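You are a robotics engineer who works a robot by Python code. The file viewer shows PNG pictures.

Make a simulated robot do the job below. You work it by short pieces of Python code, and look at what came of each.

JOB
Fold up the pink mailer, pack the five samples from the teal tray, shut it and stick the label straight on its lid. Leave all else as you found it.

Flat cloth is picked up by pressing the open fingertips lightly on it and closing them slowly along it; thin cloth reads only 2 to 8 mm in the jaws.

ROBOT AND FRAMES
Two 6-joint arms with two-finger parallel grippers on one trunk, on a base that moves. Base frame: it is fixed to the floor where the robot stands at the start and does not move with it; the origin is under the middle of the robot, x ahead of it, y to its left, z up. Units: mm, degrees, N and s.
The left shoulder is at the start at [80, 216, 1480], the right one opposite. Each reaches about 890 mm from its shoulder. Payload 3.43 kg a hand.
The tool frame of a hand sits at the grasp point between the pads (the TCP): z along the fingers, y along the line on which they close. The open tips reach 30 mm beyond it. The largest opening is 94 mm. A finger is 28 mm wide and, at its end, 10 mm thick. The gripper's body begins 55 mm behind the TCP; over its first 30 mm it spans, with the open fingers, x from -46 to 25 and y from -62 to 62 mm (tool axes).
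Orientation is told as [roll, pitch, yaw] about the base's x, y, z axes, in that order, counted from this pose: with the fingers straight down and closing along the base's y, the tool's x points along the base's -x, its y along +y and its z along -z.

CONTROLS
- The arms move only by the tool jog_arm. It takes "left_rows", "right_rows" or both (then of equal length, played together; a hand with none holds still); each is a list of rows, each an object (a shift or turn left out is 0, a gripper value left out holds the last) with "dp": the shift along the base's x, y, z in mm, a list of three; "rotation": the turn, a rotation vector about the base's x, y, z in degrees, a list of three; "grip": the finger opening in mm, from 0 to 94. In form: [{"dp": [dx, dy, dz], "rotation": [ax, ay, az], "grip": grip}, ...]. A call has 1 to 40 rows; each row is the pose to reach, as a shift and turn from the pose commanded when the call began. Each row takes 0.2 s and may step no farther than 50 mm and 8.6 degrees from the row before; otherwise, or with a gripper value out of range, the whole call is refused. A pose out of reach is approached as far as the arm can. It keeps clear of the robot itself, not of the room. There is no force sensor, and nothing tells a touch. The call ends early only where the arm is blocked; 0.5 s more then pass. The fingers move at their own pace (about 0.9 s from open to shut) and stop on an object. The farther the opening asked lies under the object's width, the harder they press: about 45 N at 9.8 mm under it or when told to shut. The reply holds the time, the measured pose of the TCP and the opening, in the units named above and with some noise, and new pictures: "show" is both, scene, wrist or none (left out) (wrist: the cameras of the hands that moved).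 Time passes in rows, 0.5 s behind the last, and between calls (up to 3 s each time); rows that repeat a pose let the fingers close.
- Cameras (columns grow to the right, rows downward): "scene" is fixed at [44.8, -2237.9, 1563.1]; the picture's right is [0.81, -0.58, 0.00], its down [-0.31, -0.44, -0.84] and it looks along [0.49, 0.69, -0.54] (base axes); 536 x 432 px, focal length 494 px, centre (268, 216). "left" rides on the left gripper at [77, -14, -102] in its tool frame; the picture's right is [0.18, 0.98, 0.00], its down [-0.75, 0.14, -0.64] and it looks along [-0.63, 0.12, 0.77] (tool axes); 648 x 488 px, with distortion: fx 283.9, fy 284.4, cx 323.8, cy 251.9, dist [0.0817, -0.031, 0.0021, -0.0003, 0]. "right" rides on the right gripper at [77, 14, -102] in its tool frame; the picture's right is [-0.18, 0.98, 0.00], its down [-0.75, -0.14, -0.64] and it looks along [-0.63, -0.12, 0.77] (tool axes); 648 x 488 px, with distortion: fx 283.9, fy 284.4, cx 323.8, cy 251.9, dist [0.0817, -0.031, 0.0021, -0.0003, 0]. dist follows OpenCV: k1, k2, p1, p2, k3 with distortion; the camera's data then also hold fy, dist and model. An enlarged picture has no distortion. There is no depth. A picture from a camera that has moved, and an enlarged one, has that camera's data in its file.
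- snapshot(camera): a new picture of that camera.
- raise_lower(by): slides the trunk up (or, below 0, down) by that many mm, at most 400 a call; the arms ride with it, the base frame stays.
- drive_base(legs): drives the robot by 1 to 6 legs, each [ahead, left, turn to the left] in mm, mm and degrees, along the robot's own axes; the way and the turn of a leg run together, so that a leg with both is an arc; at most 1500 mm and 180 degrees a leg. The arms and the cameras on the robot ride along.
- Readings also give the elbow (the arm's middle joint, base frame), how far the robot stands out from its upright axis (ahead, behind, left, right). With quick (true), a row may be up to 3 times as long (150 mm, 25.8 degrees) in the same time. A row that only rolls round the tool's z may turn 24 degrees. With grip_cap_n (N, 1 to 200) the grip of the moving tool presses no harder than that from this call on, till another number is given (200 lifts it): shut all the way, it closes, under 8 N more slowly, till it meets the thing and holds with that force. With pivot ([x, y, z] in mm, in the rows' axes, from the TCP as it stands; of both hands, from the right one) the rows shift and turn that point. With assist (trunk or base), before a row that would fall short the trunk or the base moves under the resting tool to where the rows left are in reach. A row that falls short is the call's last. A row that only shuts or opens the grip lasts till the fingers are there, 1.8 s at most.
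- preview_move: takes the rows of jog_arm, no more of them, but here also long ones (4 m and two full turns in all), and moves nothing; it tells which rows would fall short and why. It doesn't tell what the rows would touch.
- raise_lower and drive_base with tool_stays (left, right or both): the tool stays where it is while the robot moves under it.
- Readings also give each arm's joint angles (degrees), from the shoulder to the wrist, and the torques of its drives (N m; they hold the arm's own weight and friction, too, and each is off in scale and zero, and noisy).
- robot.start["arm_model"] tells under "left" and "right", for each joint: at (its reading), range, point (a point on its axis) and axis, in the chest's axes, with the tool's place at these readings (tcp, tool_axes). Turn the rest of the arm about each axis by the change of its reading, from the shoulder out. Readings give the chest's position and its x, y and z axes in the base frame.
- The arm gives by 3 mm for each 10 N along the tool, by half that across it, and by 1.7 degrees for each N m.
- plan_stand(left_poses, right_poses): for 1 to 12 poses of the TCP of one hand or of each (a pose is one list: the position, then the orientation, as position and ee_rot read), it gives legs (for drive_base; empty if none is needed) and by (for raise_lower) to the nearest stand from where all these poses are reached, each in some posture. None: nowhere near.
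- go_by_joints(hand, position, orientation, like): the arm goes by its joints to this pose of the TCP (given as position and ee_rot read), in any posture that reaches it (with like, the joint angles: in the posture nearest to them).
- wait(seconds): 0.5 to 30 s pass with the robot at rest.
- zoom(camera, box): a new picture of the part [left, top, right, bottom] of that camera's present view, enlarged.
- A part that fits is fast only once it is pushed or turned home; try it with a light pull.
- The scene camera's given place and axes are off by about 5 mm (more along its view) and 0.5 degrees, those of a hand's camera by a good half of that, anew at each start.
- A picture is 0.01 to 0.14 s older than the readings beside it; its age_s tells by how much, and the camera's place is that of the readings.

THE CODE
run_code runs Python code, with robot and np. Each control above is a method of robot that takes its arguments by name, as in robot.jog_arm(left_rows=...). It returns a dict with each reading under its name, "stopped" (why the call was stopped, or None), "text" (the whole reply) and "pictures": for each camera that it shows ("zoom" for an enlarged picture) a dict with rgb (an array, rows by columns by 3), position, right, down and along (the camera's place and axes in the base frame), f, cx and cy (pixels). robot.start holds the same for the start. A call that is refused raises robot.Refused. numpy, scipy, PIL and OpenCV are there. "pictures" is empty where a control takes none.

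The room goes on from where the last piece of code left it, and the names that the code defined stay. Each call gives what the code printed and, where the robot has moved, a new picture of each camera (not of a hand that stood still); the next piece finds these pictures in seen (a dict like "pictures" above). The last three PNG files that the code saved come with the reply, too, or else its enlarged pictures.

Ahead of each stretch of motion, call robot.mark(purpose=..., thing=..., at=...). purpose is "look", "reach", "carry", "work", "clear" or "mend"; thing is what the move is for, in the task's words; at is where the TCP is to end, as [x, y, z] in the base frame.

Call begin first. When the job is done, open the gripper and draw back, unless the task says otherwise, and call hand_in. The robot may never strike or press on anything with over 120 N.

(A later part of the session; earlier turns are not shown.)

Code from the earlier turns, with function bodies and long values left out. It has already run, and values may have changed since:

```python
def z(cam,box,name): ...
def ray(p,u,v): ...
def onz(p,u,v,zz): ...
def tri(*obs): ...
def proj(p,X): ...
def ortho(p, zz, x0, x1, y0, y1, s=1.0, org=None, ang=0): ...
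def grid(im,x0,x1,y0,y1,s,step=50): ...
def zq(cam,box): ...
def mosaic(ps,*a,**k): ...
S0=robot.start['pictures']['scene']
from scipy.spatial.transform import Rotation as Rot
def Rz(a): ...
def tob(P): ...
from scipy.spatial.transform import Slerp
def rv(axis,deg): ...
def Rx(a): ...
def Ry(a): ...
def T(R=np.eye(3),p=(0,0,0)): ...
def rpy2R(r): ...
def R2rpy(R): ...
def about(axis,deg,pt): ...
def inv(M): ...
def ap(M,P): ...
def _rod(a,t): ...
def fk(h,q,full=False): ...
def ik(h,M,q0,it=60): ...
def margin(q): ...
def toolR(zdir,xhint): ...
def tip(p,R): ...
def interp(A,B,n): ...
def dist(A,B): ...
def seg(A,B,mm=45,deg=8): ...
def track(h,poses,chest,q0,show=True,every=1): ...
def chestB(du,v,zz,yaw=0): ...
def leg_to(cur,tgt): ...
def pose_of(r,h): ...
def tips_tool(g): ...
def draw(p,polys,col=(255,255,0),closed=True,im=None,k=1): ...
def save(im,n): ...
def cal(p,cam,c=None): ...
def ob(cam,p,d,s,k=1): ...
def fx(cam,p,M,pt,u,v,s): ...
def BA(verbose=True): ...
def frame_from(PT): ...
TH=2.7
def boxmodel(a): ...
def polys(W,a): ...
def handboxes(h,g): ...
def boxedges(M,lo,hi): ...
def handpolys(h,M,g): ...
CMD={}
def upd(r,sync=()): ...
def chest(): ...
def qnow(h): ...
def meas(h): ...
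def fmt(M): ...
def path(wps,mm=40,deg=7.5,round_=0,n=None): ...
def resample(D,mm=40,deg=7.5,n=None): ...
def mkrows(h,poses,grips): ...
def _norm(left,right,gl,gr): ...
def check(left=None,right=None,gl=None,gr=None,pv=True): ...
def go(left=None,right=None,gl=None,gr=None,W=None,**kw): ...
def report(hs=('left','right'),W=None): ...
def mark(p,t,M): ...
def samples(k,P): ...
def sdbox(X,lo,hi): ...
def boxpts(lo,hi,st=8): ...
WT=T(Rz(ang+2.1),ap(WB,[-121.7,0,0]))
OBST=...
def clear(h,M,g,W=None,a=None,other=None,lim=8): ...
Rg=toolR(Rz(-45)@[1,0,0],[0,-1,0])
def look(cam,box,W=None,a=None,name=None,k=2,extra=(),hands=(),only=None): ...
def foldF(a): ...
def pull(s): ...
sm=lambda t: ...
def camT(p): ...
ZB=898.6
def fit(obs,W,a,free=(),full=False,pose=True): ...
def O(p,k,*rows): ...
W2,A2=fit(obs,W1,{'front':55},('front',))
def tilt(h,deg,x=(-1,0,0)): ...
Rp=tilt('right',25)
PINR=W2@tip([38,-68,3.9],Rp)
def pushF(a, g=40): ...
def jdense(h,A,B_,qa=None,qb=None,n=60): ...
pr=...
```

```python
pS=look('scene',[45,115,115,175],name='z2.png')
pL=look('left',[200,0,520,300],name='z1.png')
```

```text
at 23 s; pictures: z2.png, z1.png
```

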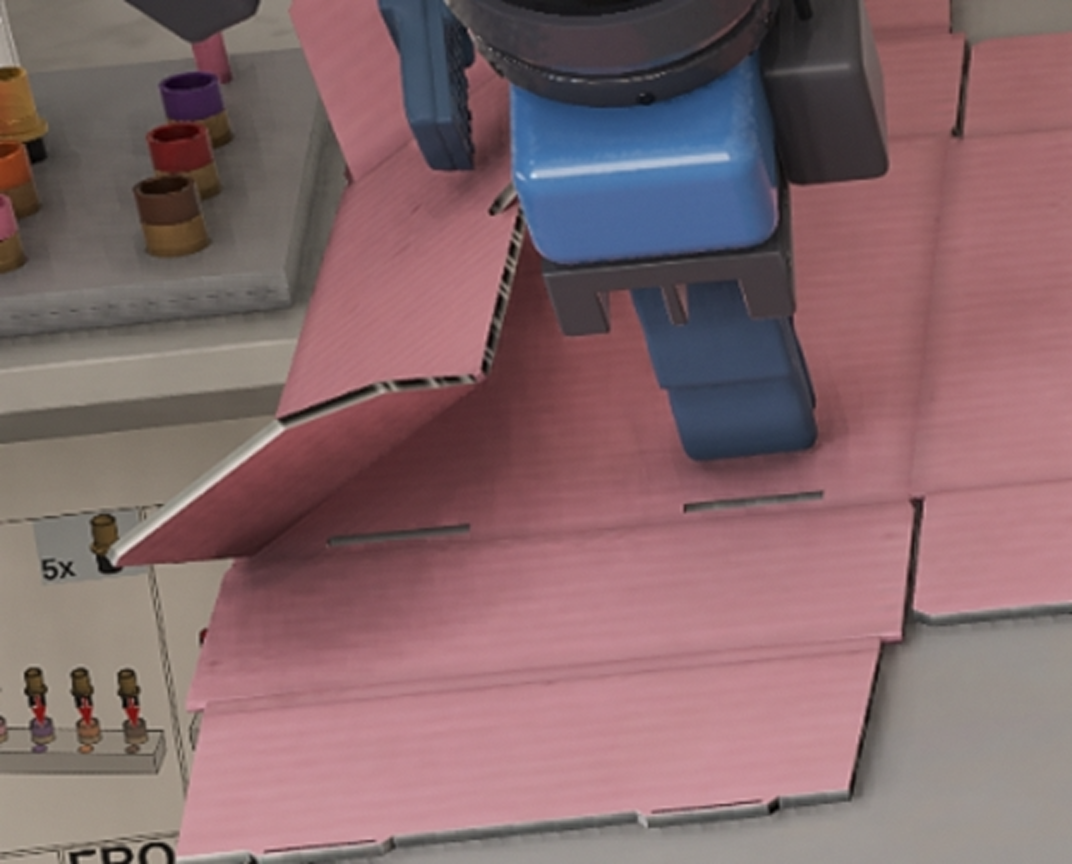

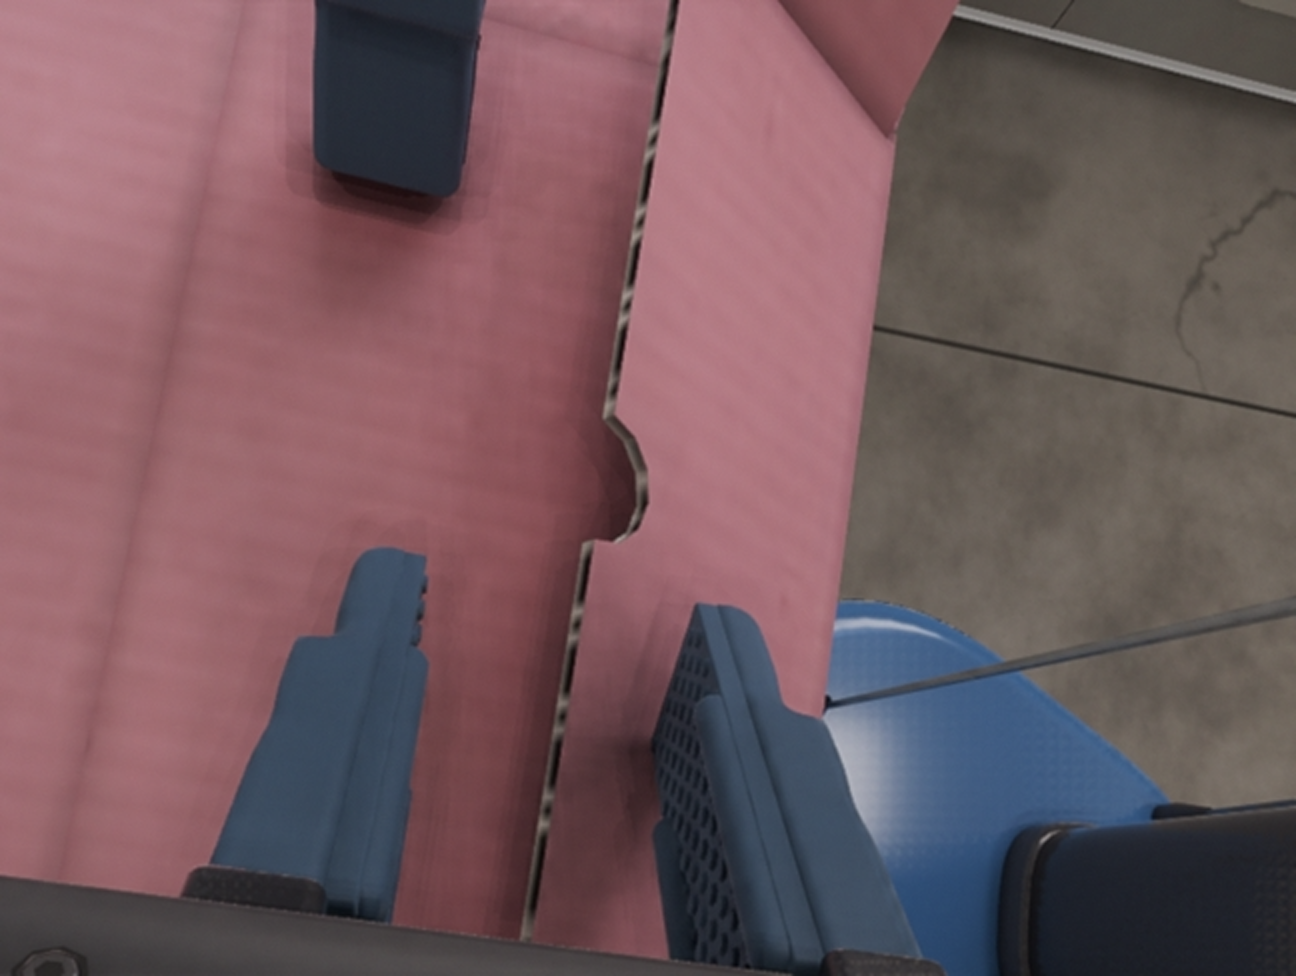

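```python
obs=O(pS,2,(328,545,'floor',(-52.5,-106.3)),(470,527,'floor',(-23,-106.3)),(684,510,'floor',(23,-106.3)),(822,495,'floor',(52.5,-106.3)),(852,792,'iR',(66,-259.3)),(958,133,'floor',(73,111)),(484,378,'front',(-142.5,-110.3,1.35)),(280,423,'eFR',(-125,-177,1.35)),(113,556,'eFR',(-78,-177,1.35)))+\
    O(pL,2,(607,416,'front',(-142.5,-10,1.35)),(588,542,'front',(-142.5,10,1.35)))
W3,A3=fit(obs,W2,{'front':140,'eFR':-30},('front','eFR'))
r=go(left=[pushF(a) for a in (140,126,110,94,78,64,52)],W=W3)
pS=look('scene',[35,100,125,180],W3,{'front':70},name='z2.png')
```

```text
shift [ 2.99  2.31 -1.15  0.    0.    0.  ] {'front': np.float64(147.5), 'eFR': np.float64(-28.2)} res mm [1.6 0.3 0.8 0.3 1.7 0.2 0.8 1.2 1.2 0.8 2.3]
left tip [-100.    27.5   50.2] z [ 0.03 -0.71 -0.71] | meas-cmd [ 0.3 -1.2 -1. ] [ 0.  -0.1 -0.3] gap 40.0 q [-8.0, -7.3, 0.0, 103.7, 44.6, -89.6, 99.5] tau [2.01, 5.15, 0.36, 7.38, 0.76, 0.21, -0.34]
t 24.7 chest [-3.3, -423.9, 1479.7]
at 25 s; pictures: scene, left, z2.png
```

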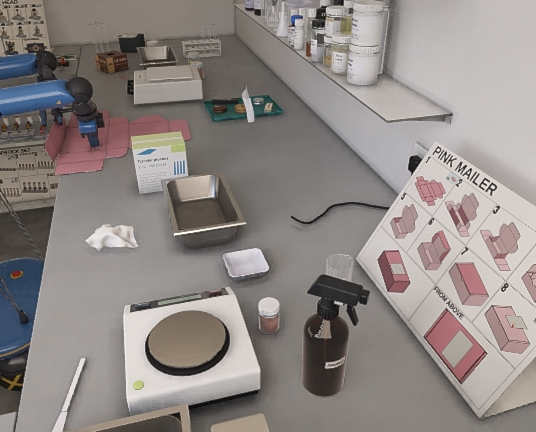

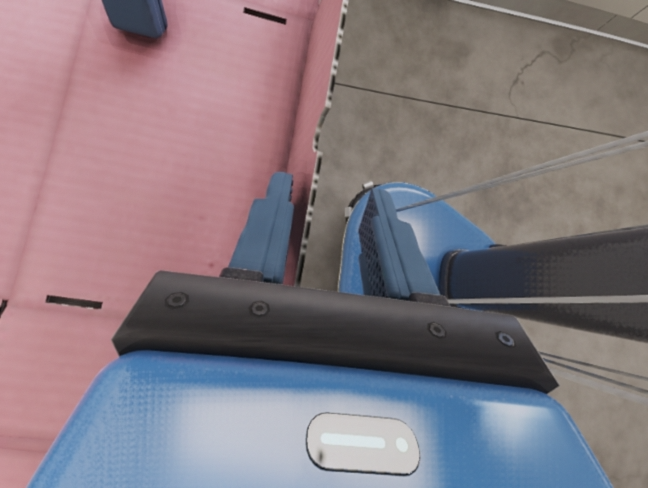

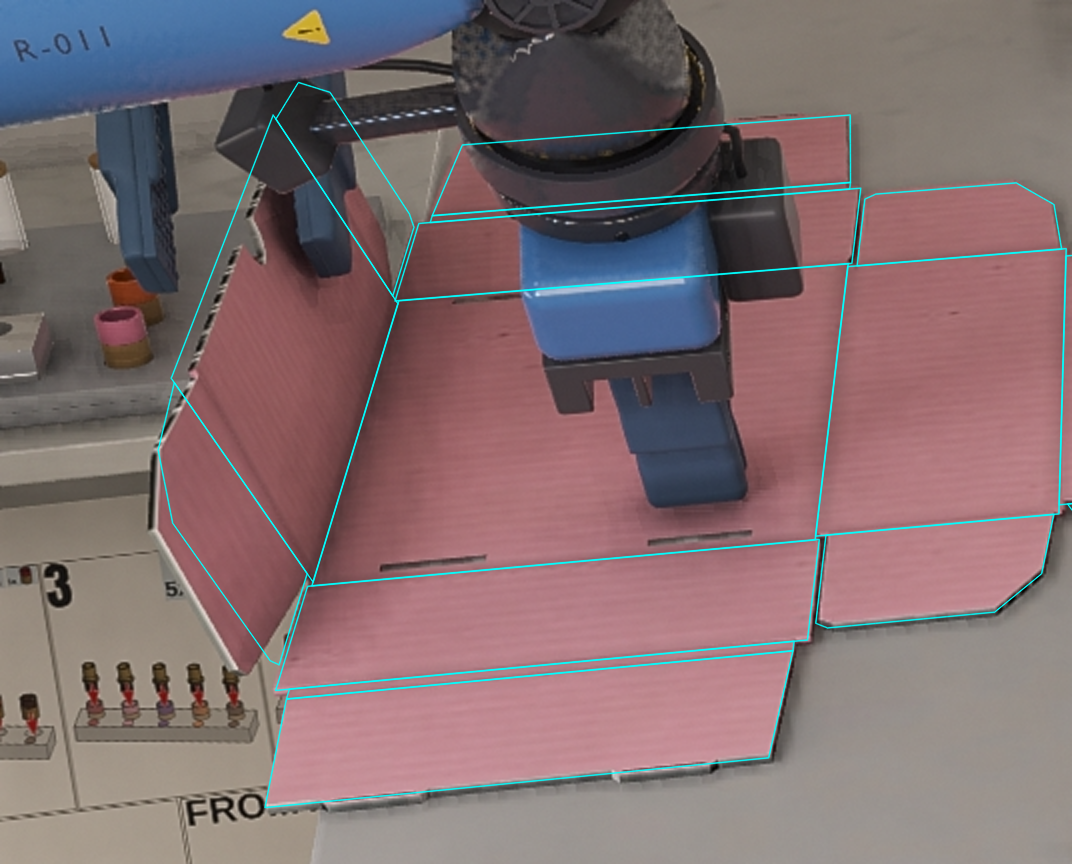

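```python
pL=look('left',[0,0,420,330],name='z1.png')
obs=O(pS,2,(380,568,'floor',(-52.5,-106.3)),(486,558,'floor',(-23,-106.3)),(648,542,'floor',(23,-106.3)),(751,533,'floor',(52.5,-106.3)),(772,753,'iR',(66,-259.3)),(266,803,'iR',(-66,-259.3)),(850,115,'iL',(66,259.3)),(193,377,'front',(-142.5,-110.3,1.35)),(153,528,'eFR',(-125,-177,1.35)),(237,668,'eFR',(-78,-177,1.35)),(240,247,'front',(-142.5,-10,1.35)))
W3,A3=fit(obs,W3,{'front':75,'eFR':-8},('front','eFR'))
```

```text
shift [ 0.23 -0.91  0.08 -0.    0.   -0.  ] {'front': np.float64(74.9), 'eFR': np.float64(-9.1)} res mm [0.8 0.3 0.3 0.2 0.8 0.5 1.1 1.7 0.6 1.4 0.7]
at 25 s; pictures: z1.png
```

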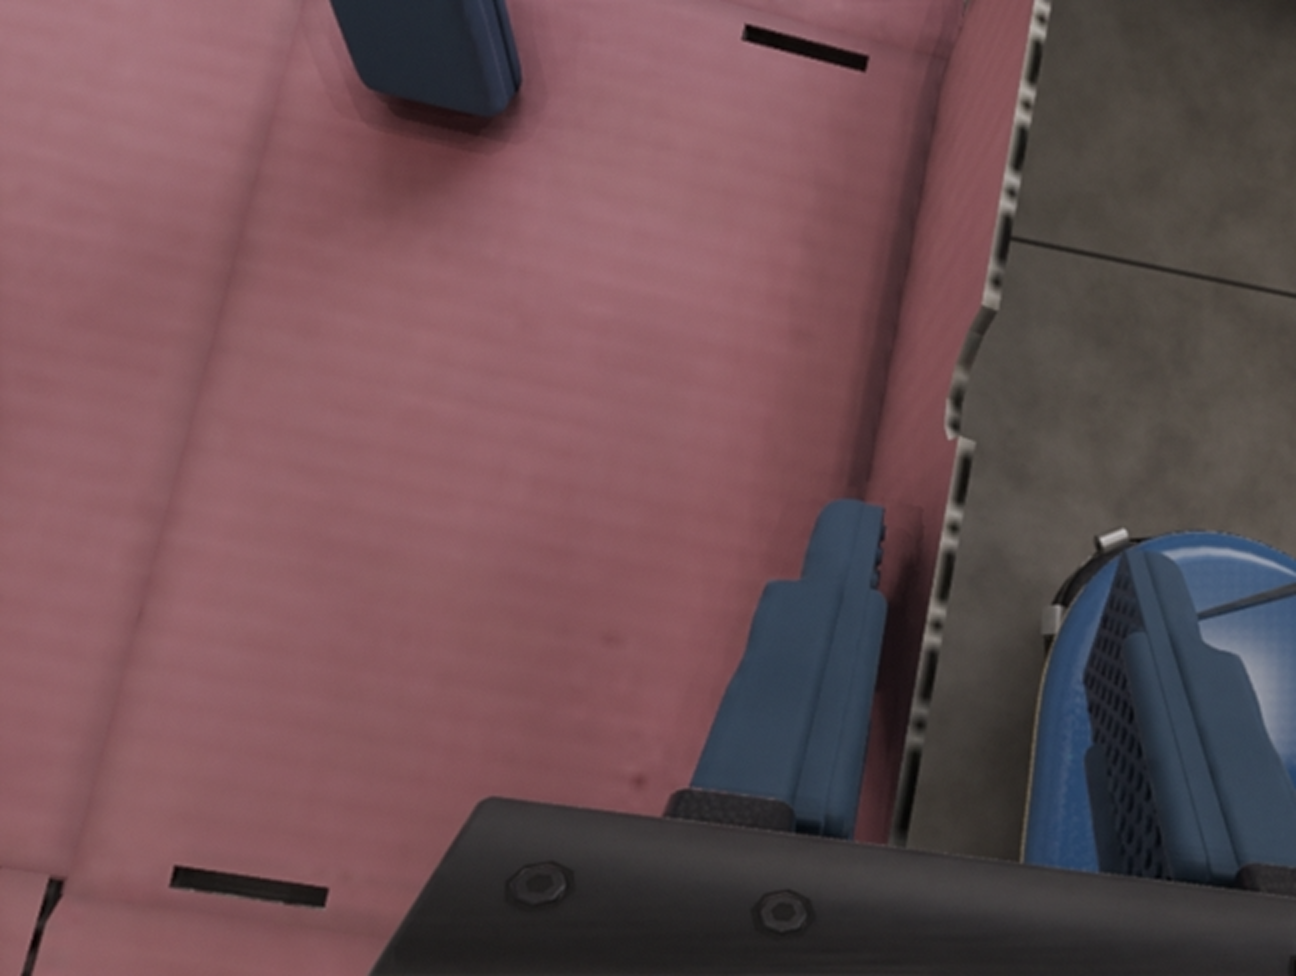

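```python
GF=W3@foldF(90)@tip([-120,33,TH/2],Rg)
mark('reach','pink mailer front wall',GF)
r=go(left=path([CMD['left'],GF],15),gl=50,W=W3)
pS=look('scene',[35,100,125,180],W3,{'front':75,'eFR':-9},name='z2.png')
```

```text
left tip [-71.5  32.   48.8] z [ 0.   -0.71 -0.7 ] | meas-cmd [-0.1 -0.9 -1.2] [-0.2 -0.2 -0. ] gap 50.0 q [-6.9, -1.7, 0.0, 97.8, 45.0, -91.7, 96.8] tau [2.39, 5.83, 0.05, 7.56, 0.62, 0.17, -0.24]
t 25.7 chest [-3.1, -423.9, 1479.7]
at 26 s; pictures: scene, left, z2.png
```

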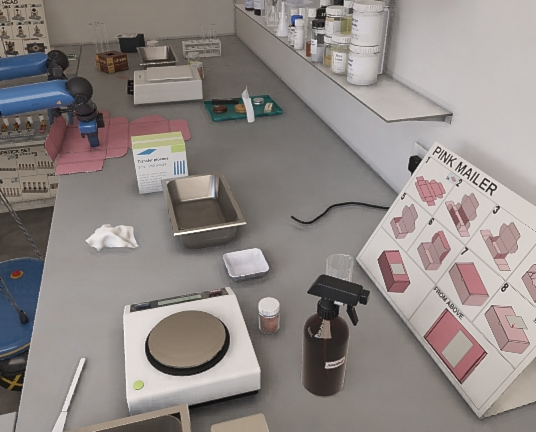

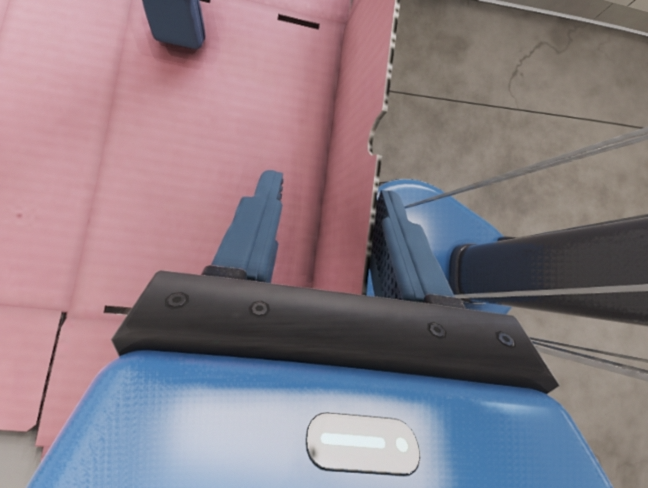

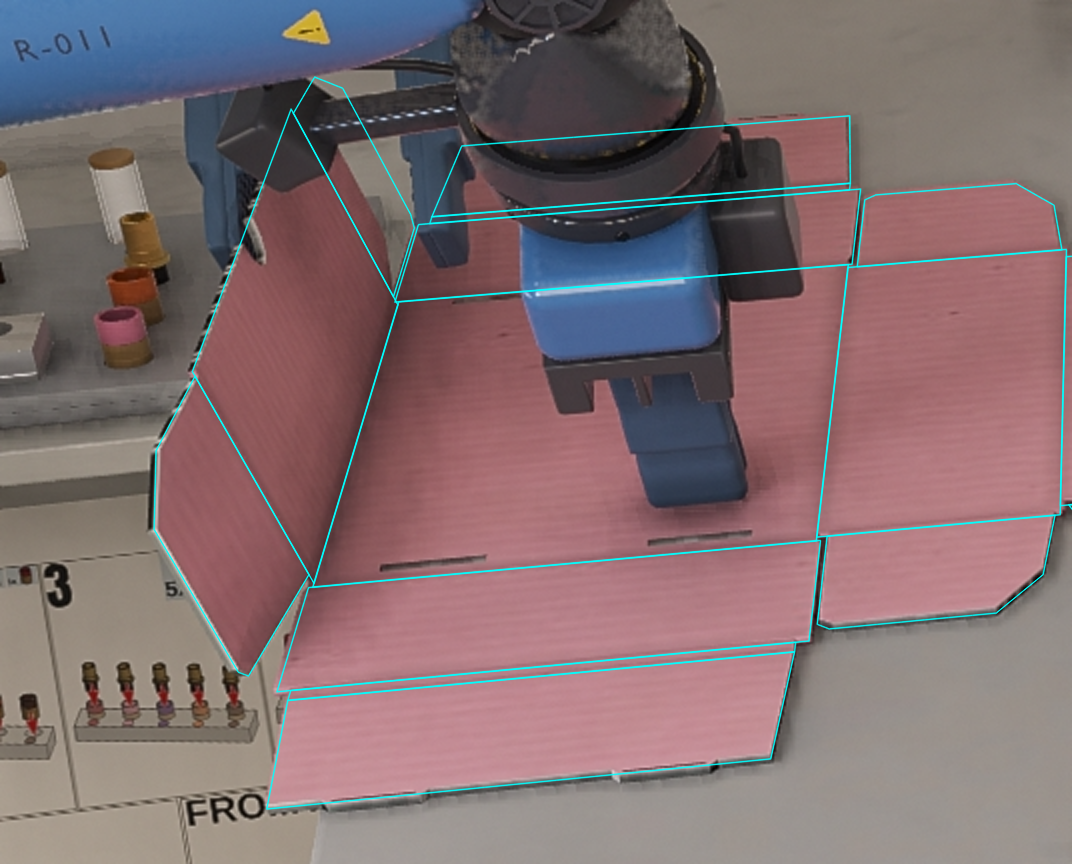

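```python
W4=WT@T(p=[40,65,0])
def foldB(a): return about([0,-1,0],a,[71.5,0,TH/2])
def rollL(rho,lift=0): return T(p=[0,0,lift])@about([-1,0,0],rho,[0,113,0])
def gB(gam,vt=-96,rt=36):
    g=np.radians(gam); return tip([71.5+rt,vt,TH/2],toolR([-np.sin(g),np.cos(g),0],[1,0,0]))
for gam in (10,15,20):
  for rho in (17,24):
    G=gB(gam); P=[W4@rollL(rho)@G@T(p=[0,0,-85]),W4@rollL(rho)@G]
    sched=[(a,rho*(1-sm(a/65)),14*np.sin(np.pi*min(a/80,1))) for a in range(10,91,10)]
    P+=[W4@rollL(q,l)@foldB(a)@G for a,q,l in sched]
    ap_=seg(CMD['right'],P[0]); o=track('right',ap_+P,chest(),qnow('right'),False)
    print(gam,rho,'margin',[round(margin(a)) for a,e in o],np.round(o[len(ap_)+1][0]),np.round(o[-1][0]))
    for (a,q,l),M in list(zip([(0,rho,0)]*2+sched,P))[::2]:
        print('   ',a,{k:v for k,v in clear('right',M,3,W4@rollL(q,l),{'back':a,'front':100},lim=10).items() if k[:3] not in('tip','fin') or k.split('/')[1] not in('back','eBR')})
```

```text
10 17 margin [21, 18, 15, 13, 12, 10, 10, 9, 10, 11, 10, 9, 8, 7, 6, 6, 6, 6, 7, 8, 10, 12, 12, 15, 17, 14, 16, 16, 16, 16, 16, 18, 23] [  6.  41.  17.  67. -94. 148.] [  9.  29.  29.  77. -92.  56.]
    0 {'wrist/pipettes': -23.3}
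    10 {'rail/eBR': 0.8, 'side/iR': 9.7}
    30 {'rail/eBR': 0.8, 'side/iR': 9.4}
    50 {'rail/eBR': 0.8, 'side/iR': 8.7, 'rail/bench': 6.4}
    70 {'rail/eBR': 0.8, 'side/iR': 7.8, 'side/bench': 4.0}
    90 {'rail/eBR': 0.8, 'side/iR': 6.8, 'side/bench': 9.4}
10 24 margin [21, 18, 15, 13, 11, 10, 8, 7, 7, 6, 6, 6, 7, 7, 8, 8, 8, 8, 8, 9, 9, 7, 7, 7, 15, 18, 19, 10, 0, 0, 0, 13, 23] [  4.  33.  42.  63. -97. 165.] [  9.  29.  29.  77. -92.  56.]
    0 {}
    10 {'rail/eBR': 0.8, 'side/iR': 9.7}
    30 {'rail/eBR': 0.8, 'side/iR': 9.4}
    50 {'rail/eBR': 0.8, 'side/iR': 8.7}
    70 {'rail/eBR': 0.8, 'side/iR': 7.8, 'side/bench': 4.0}
    90 {'rail/eBR': 0.8, 'side/iR': 6.8, 'side/bench': 9.4}
15 17 margin [21, 18, 15, 13, 12, 10, 10, 10, 10, 14, 11, 9, 7, 6, 4, 4, 3, 4, 4, 5, 6, 8, 8, 16, 17, 17, 17, 18, 18, 20, 8, -294, -695] [  5.  40.  23.  65. -99. 152.] [   9.  819.    2.   87.  -73. -738.]
    0 {'wrist/pipettes': -23.0}
    10 {'rail/eBR': 0.9}
    30 {'rail/eBR': 0.9}
    50 {'rail/eBR': 0.9}
    70 {'rail/eBR': 0.9}
    90 {'rail/eBR': 0.9}
15 24 margin [21, 18, 15, 13, 11, 10, 8, 7, 7, 7, 7, 8, 10, 7, 7, 7, 7, 7, 7, 7, 0, 10, 10, 0, -320, -721, -1010, -995, -993, -991, -996, -1374, -1775] [  3.  56.   2.  60. -89. 144.] [    9.  1899.     2.    87.   -73. -1818.]
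    0 {}
    10 {'rail/eBR': 0.9}
    30 {'rail/eBR': 0.9}
    50 {'rail/eBR': 0.9}
    70 {'rail/eBR': 0.9}
    90 {'rail/eBR': 0.9}
20 17 margin [21, 18, 15, 13, 12, 11, 10, 10, 12, 8, 8, 8, 8, 8, 8, 7, 6, 6, 6, 6, 7, 8, 8, 8, 8, 8, 8, 8, 8, 8, -285, -685, -1098] [   5.   46.   10.   61. -100.  146.] [    8.  1222.     2.   111.   -76. -1157.]
    0 {'wrist/pipettes': -22.9}
    10 {'rail/eBR': 1.5, 'cam/dR': 4.7}
    30 {'rail/eBR': 1.5, 'cam/dR': 4.7}
    50 {'rail/eBR': 1.5, 'cam/dR': 4.7}
    70 {'rail/eBR': 1.5, 'cam/dR': 4.7}
    90 {'rail/eBR': 1.5, 'cam/dR': 4.7}
20 24 margin [21, 18, 15, 13, 11, 10, 8, 8, 7, 8, 9, 11, 11, 9, 8, 7, 6, 6, 6, 6, 7, 8, 8, 15, 14, 12, 8, 8, 8, 8, -287, -686, -1100] [  3.  46.  17.  58. -99. 155.] [    8.  1224.     2.   112.   -77. -1158.]
    0 {}
    10 {'rail/eBR': 1.5, 'cam/dR': 4.7}
    30 {'rail/eBR': 1.5, 'cam/dR': 4.7}
    50 {'rail/eBR': 1.5, 'cam/dR': 4.7}
    70 {'rail/eBR': 1.5, 'cam/dR': 4.7}
    90 {'rail/eBR': 1.5, 'cam/dR': 4.7}
at 26 s; pictures: none, as the robot has not moved
```

```python
def keyposes(W):
    G=gB(15,-97)
    R_=[W@rollL(22)@G@T(p=[0,0,-80]),W@rollL(22)@G,W@rollL(12,12)@foldB(35)@G,W@foldB(70)@G,W@foldB(90)@G]
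    L_=[W@rollL(22)@foldF(100)@tip([-120,33,1.35],Rg),W@tip([105,165,35],tilt('left',45)),W@tip([40,70,35],tilt('left',45)),W@tip([-100,160,35],tilt('left',35)),W@tip([-35,70,35],tilt('left',35)),W@tip([-58,235,-35],tilt('left',50)),W@tip([-30,140,105],tilt('left',40)),W@tip([0,90,62],tilt('left',30)),W@tip([0,110,25],tilt('left',0))]
    return L_,R_
for dx,dzz in ((0,-120),(80,0),(80,-50),(100,0)):
    C=T(p=WT[:3,0]*dx+[0,0,dzz])@chest(); L_,R_=keyposes(W4); print(dx,dzz)
    for h,P in (('left',L_),('right',R_)):
        q=qnow(h);M0=CMD[h];s=''
        for M in P:
            o=track(h,seg(M0,M),C,q,False);q=o[-1][0];M0=M;s+=' [%d q4=%d]'%(min(margin(a) for a,e in o),q[2])
        print('  ',h,s)
print((inv(WT)@chest())[:3,3])
```

```text
0 -120
   left  [-3 q4=106] [-7 q4=78] [1 q4=98] [-12 q4=124] [-9 q4=117] [-8 q4=90] [-15 q4=118] [-11 q4=114] [-9 q4=113]
   right  [-12 q4=56] [-11 q4=62] [-4 q4=66] [7 q4=66] [13 q4=76]
80 0
   left  [0 q4=97] [-1 q4=76] [10 q4=94] [1 q4=115] [6 q4=111] [1 q4=77] [-4 q4=117] [2 q4=113] [9 q4=111]
   right  [-4 q4=58] [2 q4=60] [9 q4=63] [12 q4=55] [17 q4=66]
80 -50
   left  [-3 q4=107] [-5 q4=86] [4 q4=103] [-5 q4=124] [0 q4=120] [-5 q4=88] [-11 q4=124] [-4 q4=120] [0 q4=118]
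   right  [-11 q4=69] [-6 q4=72] [0 q4=75] [8 q4=70] [14 q4=79]
100 0
   left  [0 q4=100] [-2 q4=81] [9 q4=98] [1 q4=117] [6 q4=114] [0 q4=79] [-5 q4=119] [2 q4=116] [9 q4=114]
   right  [-5 q4=64] [0 q4=66] [8 q4=68] [11 q4=61] [16 q4=70]
[-419.07   20.99  581.1 ]
at 26 s; pictures: none, as the robot has not moved
```

```python
def tl(h,tau,phi=0,x=(-1,0,0)): return Ry(-phi)@tilt(h,tau,x)
def keyposes(W,phi,gam=6,rho=20):
    G=gB(gam,-98,45)
    R_=[W@rollL(rho)@G@T(p=[0,0,-80]),W@rollL(rho)@G,W@rollL(12,12)@foldB(35)@G,W@foldB(72)@G,W@foldB(90)@G]
    L_=[W@rollL(rho)@foldF(95)@tip([-120,33,1.35],Rg),W@tip([105,165,35],tl('left',42,phi)),W@tip([40,70,35],tl('left',42,phi)),W@tip([-100,160,35],tl('left',20,phi)),W@tip([-35,70,35],tl('left',20,phi)),W@tip([-58,235,-35],tl('left',50,phi+10)),W@tip([-30,140,105],tl('left',40,phi)),W@tip([0,90,62],tl('left',30,phi)),W@tip([0,110,25],tl('left',0,phi))]
    return L_,R_
for dx,dzz,v0 in ((0,0,65),(0,-40,65),(40,0,65),(70,0,65),(70,25,65),(70,0,90)):
    C=T(p=WT[:3,0]*dx+[0,0,dzz])@chest(); L_,R_=keyposes(WT@T(p=[40,v0,0]),18); print(dx,dzz,v0)
    for h,P in (('left',L_),('right',R_)):
        q=qnow(h);M0=CMD[h];s=''
        for M in P:
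            o=track(h,seg(M0,M),C,q,False);q=o[-1][0];M0=M;s+=' [%d q4=%d]'%(min(margin(a) for a,e in o),q[2])
        print('  ',h,s)
```

```text
0 0 65
   left  [7 q4=90] [7 q4=71] [26 q4=90] [26 q4=120] [28 q4=113] [16 q4=71] [11 q4=112] [18 q4=108] [27 q4=108]
   right  [-313 q4=2] [-1110 q4=2] [-3172 q4=2] [-3885 q4=2] [-3877 q4=6]
0 -40 65
   left  [4 q4=97] [3 q4=79] [21 q4=97] [19 q4=127] [21 q4=119] [11 q4=81] [6 q4=118] [13 q4=114] [21 q4=114]
   right  [1 q4=49] [3 q4=49] [10 q4=51] [17 q4=34] [18 q4=46]
40 0 65
   left  [5 q4=96] [5 q4=80] [24 q4=97] [22 q4=124] [23 q4=118] [12 q4=76] [9 q4=117] [17 q4=114] [28 q4=114]
   right  [2 q4=53] [6 q4=52] [13 q4=53] [18 q4=32] [18 q4=44]
70 0 65
   left  [4 q4=100] [3 q4=86] [22 q4=102] [20 q4=126] [20 q4=121] [9 q4=79] [8 q4=121] [17 q4=118] [26 q4=118]
   right  [0 q4=62] [3 q4=62] [10 q4=63] [16 q4=46] [17 q4=54]
70 25 65
   left  [6 q4=95] [5 q4=81] [25 q4=97] [24 q4=122] [25 q4=117] [12 q4=72] [11 q4=117] [20 q4=114] [30 q4=113]
   right  [3 q4=55] [8 q4=54] [16 q4=55] [18 q4=31] [18 q4=43]
70 0 90
   left  [0 q4=99] [0 q4=84] [20 q4=101] [21 q4=125] [21 q4=122] [7 q4=76] [4 q4=119] [13 q4=118] [26 q4=118]
   right  [0 q4=64] [2 q4=62] [9 q4=63] [19 q4=47] [20 q4=55]
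at 26 s; pictures: none, as the robot has not moved
```

```python
mark('reach','pink mailer back wall',CMD['right'])
r=robot.drive_base(legs=[[45,0,0]],tool_stays='both'); upd(r); print(r['stopped'],r['robot x, y, heading']); report(W=W3)
pS=look('scene',[35,100,125,180],W3,{'front':75,'eFR':-9},name='z2.png',hands=['left','right'])
```

```text
None [36.0, -439.9, -19.4]
left tip [-72.   31.9  49. ] z [ 0.   -0.71 -0.7 ] | meas-cmd [-0.6 -1.  -1. ] [-0.2 -0.2 -0. ] gap 50.0 q [-7.9, -8.8, 0.0, 105.0, 44.9, -91.0, 97.6] tau [1.94, 5.06, 0.24, 7.8, 0.72, 0.27, -0.29]
right tip [ 36.1 -73.3   7.5] z [-0.01  0.43 -0.9 ] | meas-cmd [-0.1 -4.7  3.5] [ 0.3  0.  -0.1] gap 0.0 q [-2.0, 4.7, 0.0, 91.4, 25.2, -93.8, 6.3] tau [0.58, 6.5, -0.79, 5.14, 0.25, 0.33, -0.02]
t 27.3 chest [37.9, -439.3, 1479.6]
at 27 s; pictures: scene, z2.png
```

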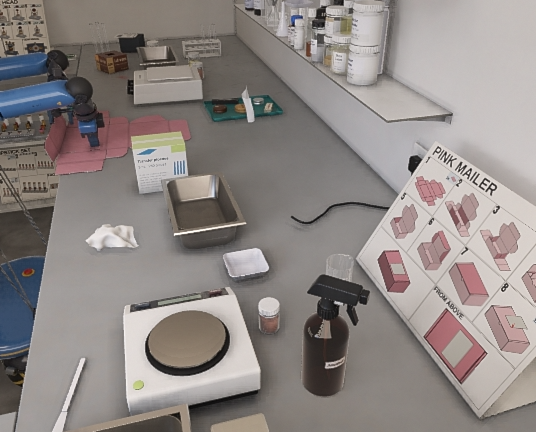

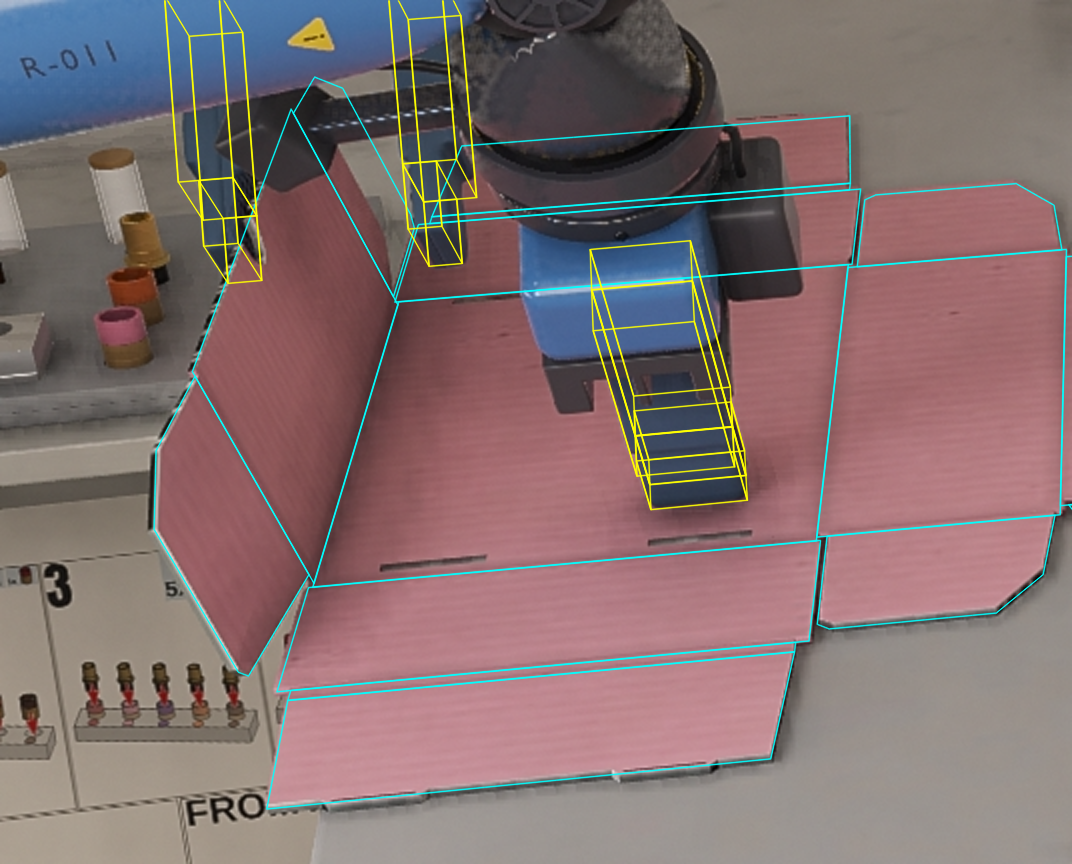

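```python
def iT(A,B_,t): return T(Slerp([0,1],Rot.from_matrix([A[:3,:3],B_[:3,:3]]))(float(np.clip(t,0,1))).as_matrix(),A[:3,3]*(1-t)+B_[:3,3]*t)
RHO=20; GB=gB(6,-98,45)
PREB=W4@rollL(RHO)@GB@T(p=[0,0,-98])
UP=CMD['right']@T(p=[0,0,-35])
jd=jdense('right',UP,PREB,qb=[4,30,55,65,-105,150])
# bow the path up and back, clear of the blank
jd=[T(p=WT[:3,:3]@np.array([35,-25,45])*np.sin(np.pi*i/60))@M for i,M in enumerate(jd)]
pr=resample(seg(CMD['right'],UP,3,1)+jd[1:],30,8.2); pr=[iT(CMD['right'],UP,0.4)]+pr; n=len(pr)
GFw=inv(W3@foldF(90))@CMD['left']
Ws=[iT(W3,W4,sm((i-4)/10))@rollL(RHO*sm((i-(n-12))/10),0.8*sm((i-3)/3)) for i in range(n)]
af=[90+10*sm((i-3)/6) for i in range(n)]
pl=[W@foldF(a)@GFw for W,a in zip(Ws,af)]
check(left=pl,right=pr,gr=30)
for i in range(1,n,2):
    c=clear('right',pr[i],30,Ws[i],{'front':af[i]},other=(pl[i],3),lim=15); print(i,np.round(ap(inv(W4)@pr[i],[0,0,30])),c)
```

```text
left 25 rows; margin 3 maxstep [2. 1. 2. 3. 2. 1.] err 0.0 end [  17.   -6.   94.   63. -112.   88.]
right 25 rows; margin 7 maxstep [1. 2. 3. 2. 3. 7.] err 0.0 end [  17.   27.   54.   66. -107.  165.]
every row is in reach
1 [  57. -150.   33.] {}
3 [  70. -155.   46.] {}
5 [  83. -160.   58.] {}
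7 [  96. -164.   69.] {}
9 [ 107. -168.   80.] {}
11 [ 116. -171.   89.] {}
13 [ 123. -173.   96.] {}
15 [ 127. -175.  101.] {}
17 [ 130. -175.  104.] {}
19 [ 130. -175.  106.] {}
21 [ 130. -175.  107.] {}
23 [ 128. -176.  107.] {'wrist/pipettes': 9.9}
at 27 s; pictures: scene
```

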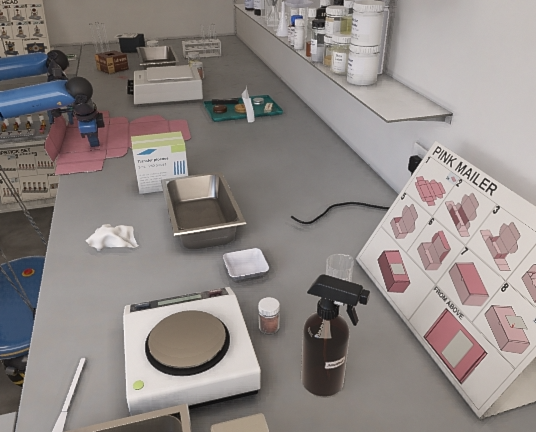

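```python
TW=inv(WT)
pp=cal(dict(S0,f=1889.7,cx=566.6,cy=373.0),'scene')
b=onz(pp,76,288,ZB); print('pip bottom',ap(TW,b))
hs=np.arange(100,200,1.); h_=hs[np.argmin([np.linalg.norm(proj(pp,b+[0,0,h])[0]-[50,120]) for h in hs])]; print('h',h_)
for uv in ((50,120),(249,97),(233,50),(43,70)): print(ap(TW,onz(pp,*uv,ZB+h_)))
pq=look('scene',[120,55,220,125],name='z1.png')
```

```text
pip bottom [ 221.02 -436.63    0.  ]
h 131.0
[ 221.69 -435.89  131.  ]
[ 357.25 -433.93  131.  ]
[ 356.67 -346.02  131.  ]
[ 220.38 -346.49  131.  ]
at 27 s; pictures: z1.png
```

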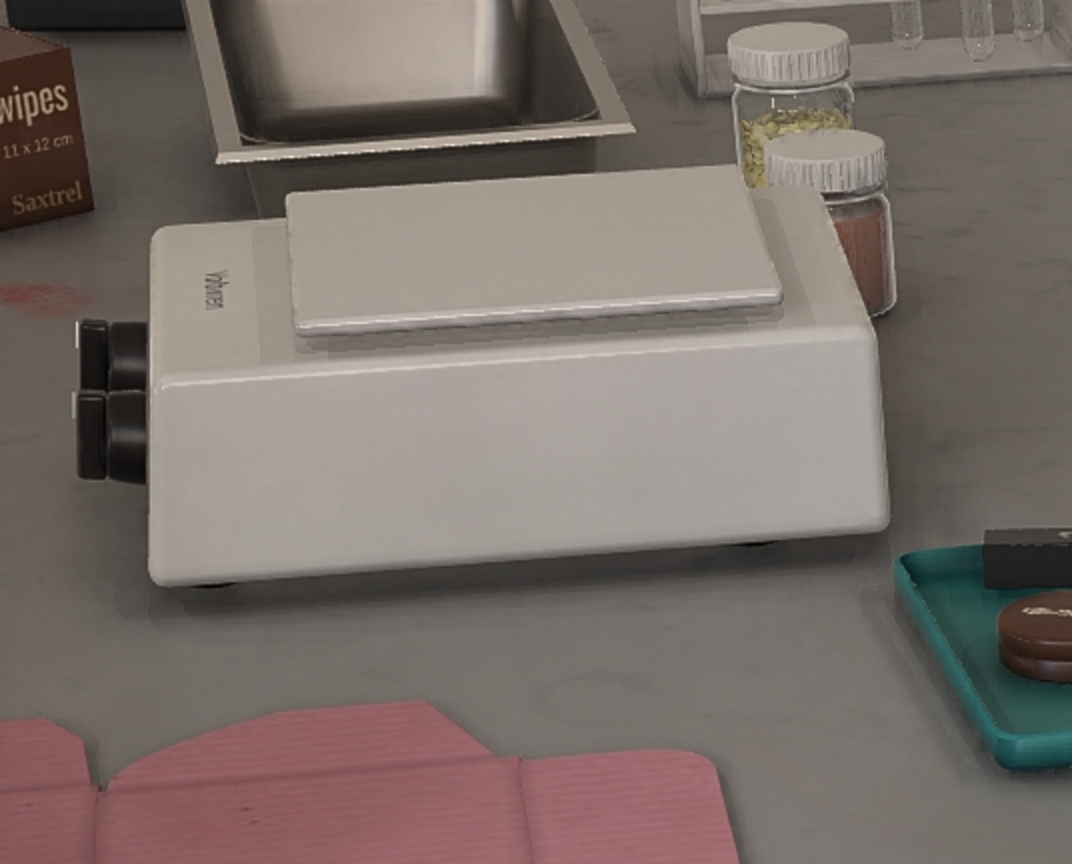

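```python
b=onz(pq,150/2,587/2,ZB+6); print(ap(TW,b),ap(TW,onz(pq,890/2,530/2,ZB+6)))
hs=np.arange(50,150,1.); h_=hs[np.argmin([np.linalg.norm(proj(pq,b+[0,0,h])[0]-[150/2,385/2]) for h in hs])]+6; print(h_, ap(TW,onz(pq,155/2,228/2,ZB+h_)), ap(TW,onz(pq,78/2,435/2,ZB+45)))
OBST.update(pipettes=([220,-437,0],[358,-346,131]),hotplate=([200,300,0],[520,540,108]))
print([clear('right',pr[i],30,lim=25) for i in (-3,-2,-1)])
mark('reach','pink mailer front wall',CMD['left'])
r=go(left=[CMD['left']],gl=0,W=W3)
mark('reach','pink mailer back wall',PREB)
r=go(left=pl,right=pr,gr=[0,0]+[30],W=W4)
WR=W4@rollL(RHO,0.8)
pS=look('scene',[30,60,190,180],WR,{'front':100,'eFR':-9,'oL':20,'eBL':20,'dL':20},name='z2.png',hands=['left','right'])
pR=look('right',[100,20,550,360],WR,{'front':100,'eFR':-9,'oL':20,'eBL':20,'dL':20},name='z1.png')
```

```text
[236.42 287.82   6.  ] [508.88 277.07   6.  ]
80.0 [257.53 493.75  80.  ] [218.41 350.68  45.  ]
[{}, {}, {'wrist/pipettes': 15.9}]
left tip [-71.5  32.   48.8] z [ 0.   -0.71 -0.7 ] | meas-cmd [-0.1 -0.9 -1.2] [-0.2 -0.2 -0. ] gap 6.7 q [-7.9, -8.8, 0.0, 105.0, 44.9, -91.0, 97.7] tau [1.76, 4.95, 0.2, 7.51, 0.55, 0.43, -0.29]
t 28.5 chest [38.0, -437.7, 1480.2]
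left tip [-62.4  54.   73.1] z [-0.12 -0.9  -0.42] | meas-cmd [ 0.7 -0.7 -1.1] [ 0.2 -0.1 -0.2] gap 6.7 q [16.1, -5.5, 0.0, 93.8, 62.7, -111.5, 87.8] tau [2.43, 4.94, -0.27, 6.66, 0.7, 0.06, -0.3]
right tip [ 126.3 -182.4  109.3] z [-0.1   0.94 -0.34] | meas-cmd [-0.5 -6.   2.5] [-0.   0.2 -0.1] gap 30.0 q [17.1, 26.2, 0.0, 55.6, 65.8, -108.0, 166.2] tau [1.33, 14.27, -0.9, 7.18, 1.18, -0.17, 0.04]
t 33.9 chest [39.0, -439.7, 1481.3]
at 34 s; pictures: scene, right, left, z2.png, z1.png
```

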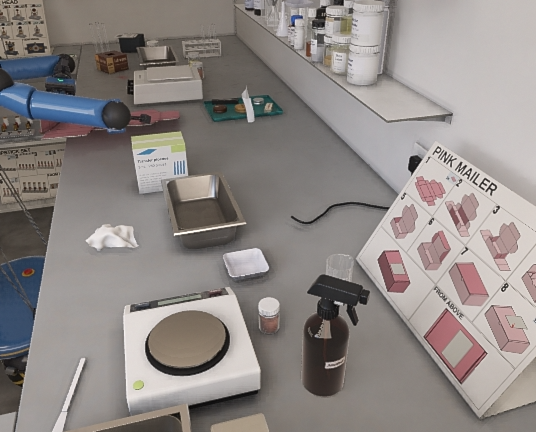

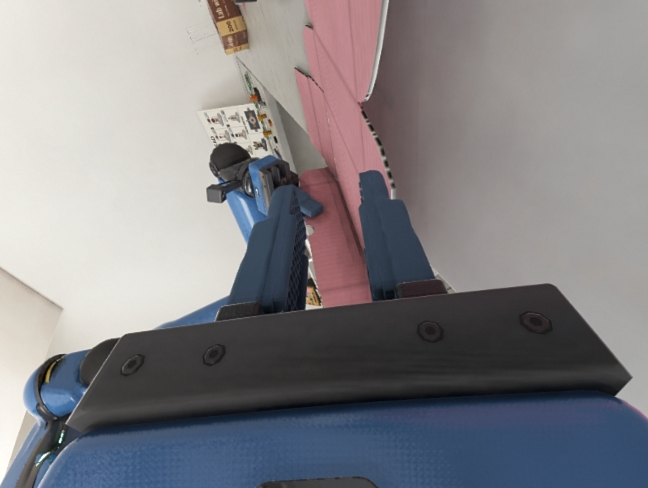

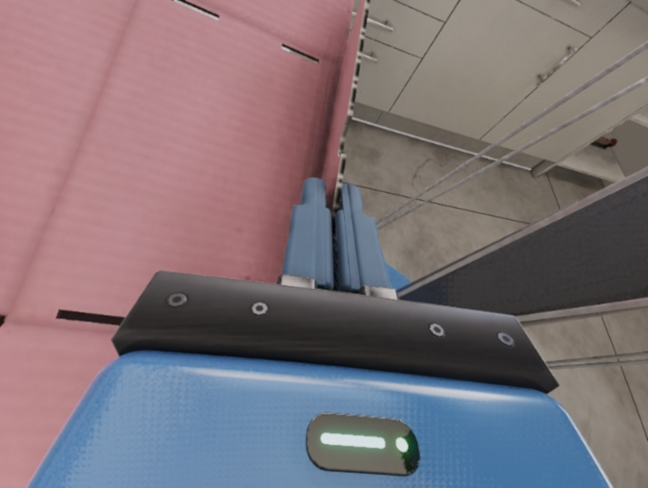

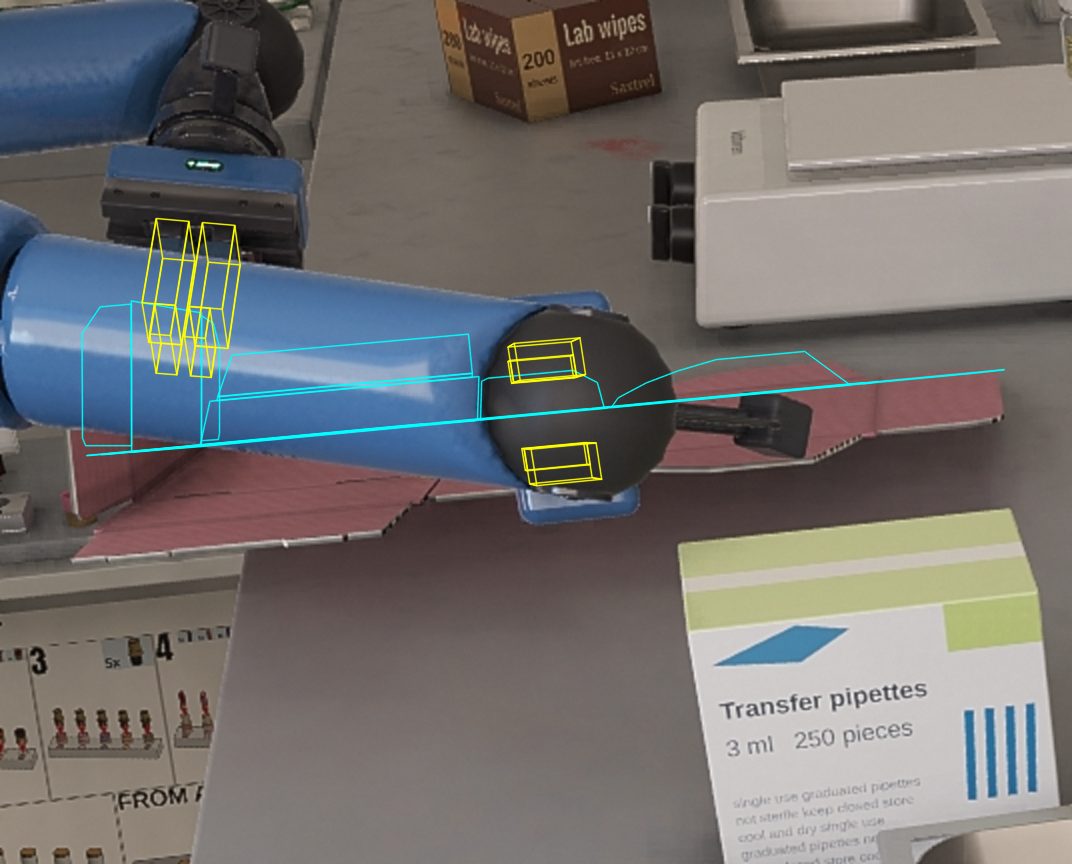

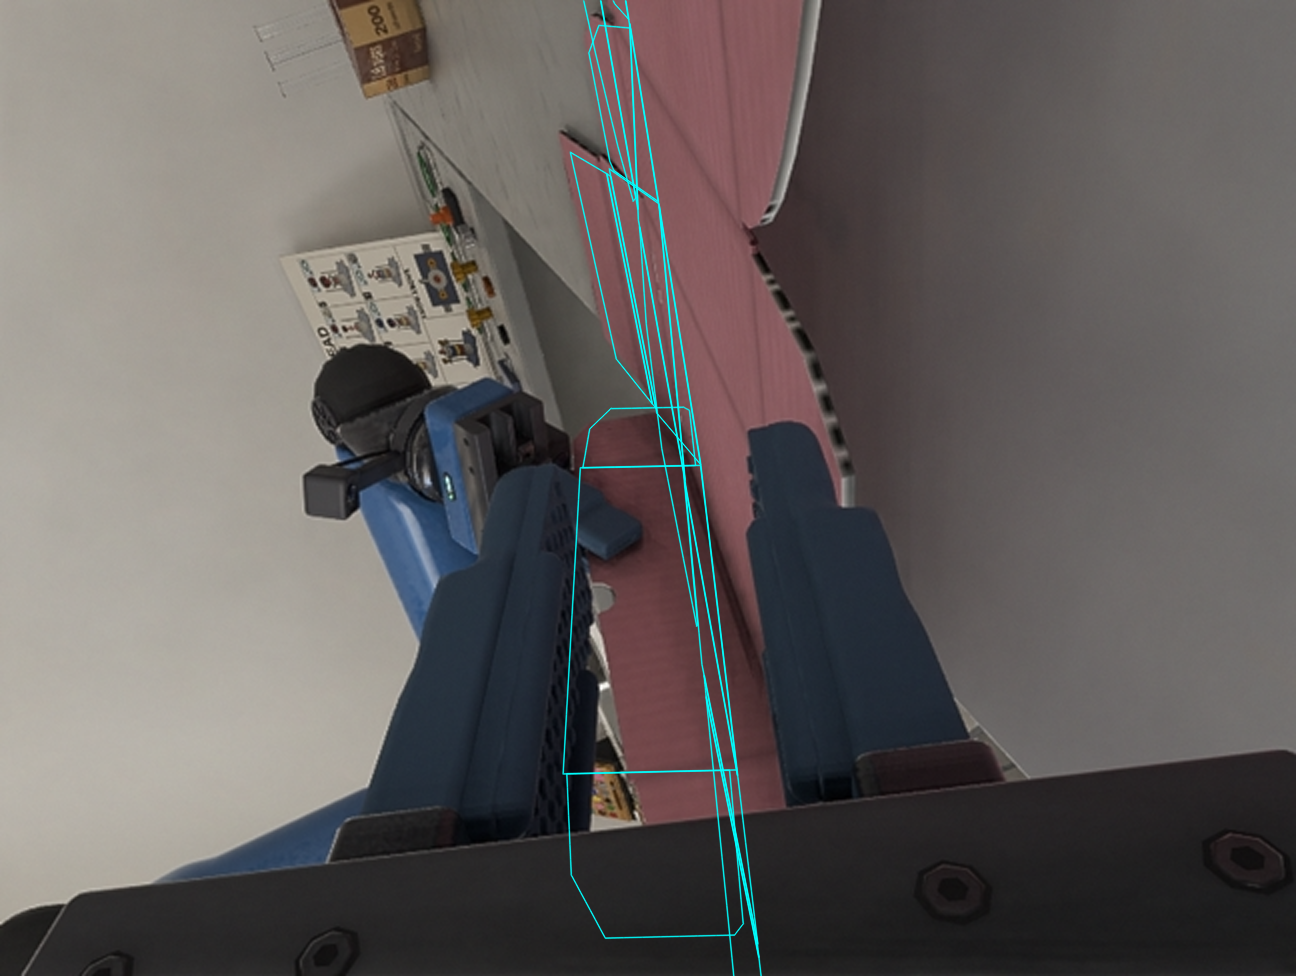

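```python
pL=look('left',[0,0,420,340],name='z1.png')
pR2=look('right',[270,0,450,240],name='z3.png')
pS=look('scene',[30,95,190,160],name='z2.png')
```

```text
at 34 s; pictures: z1.png, z3.png, z2.png
```

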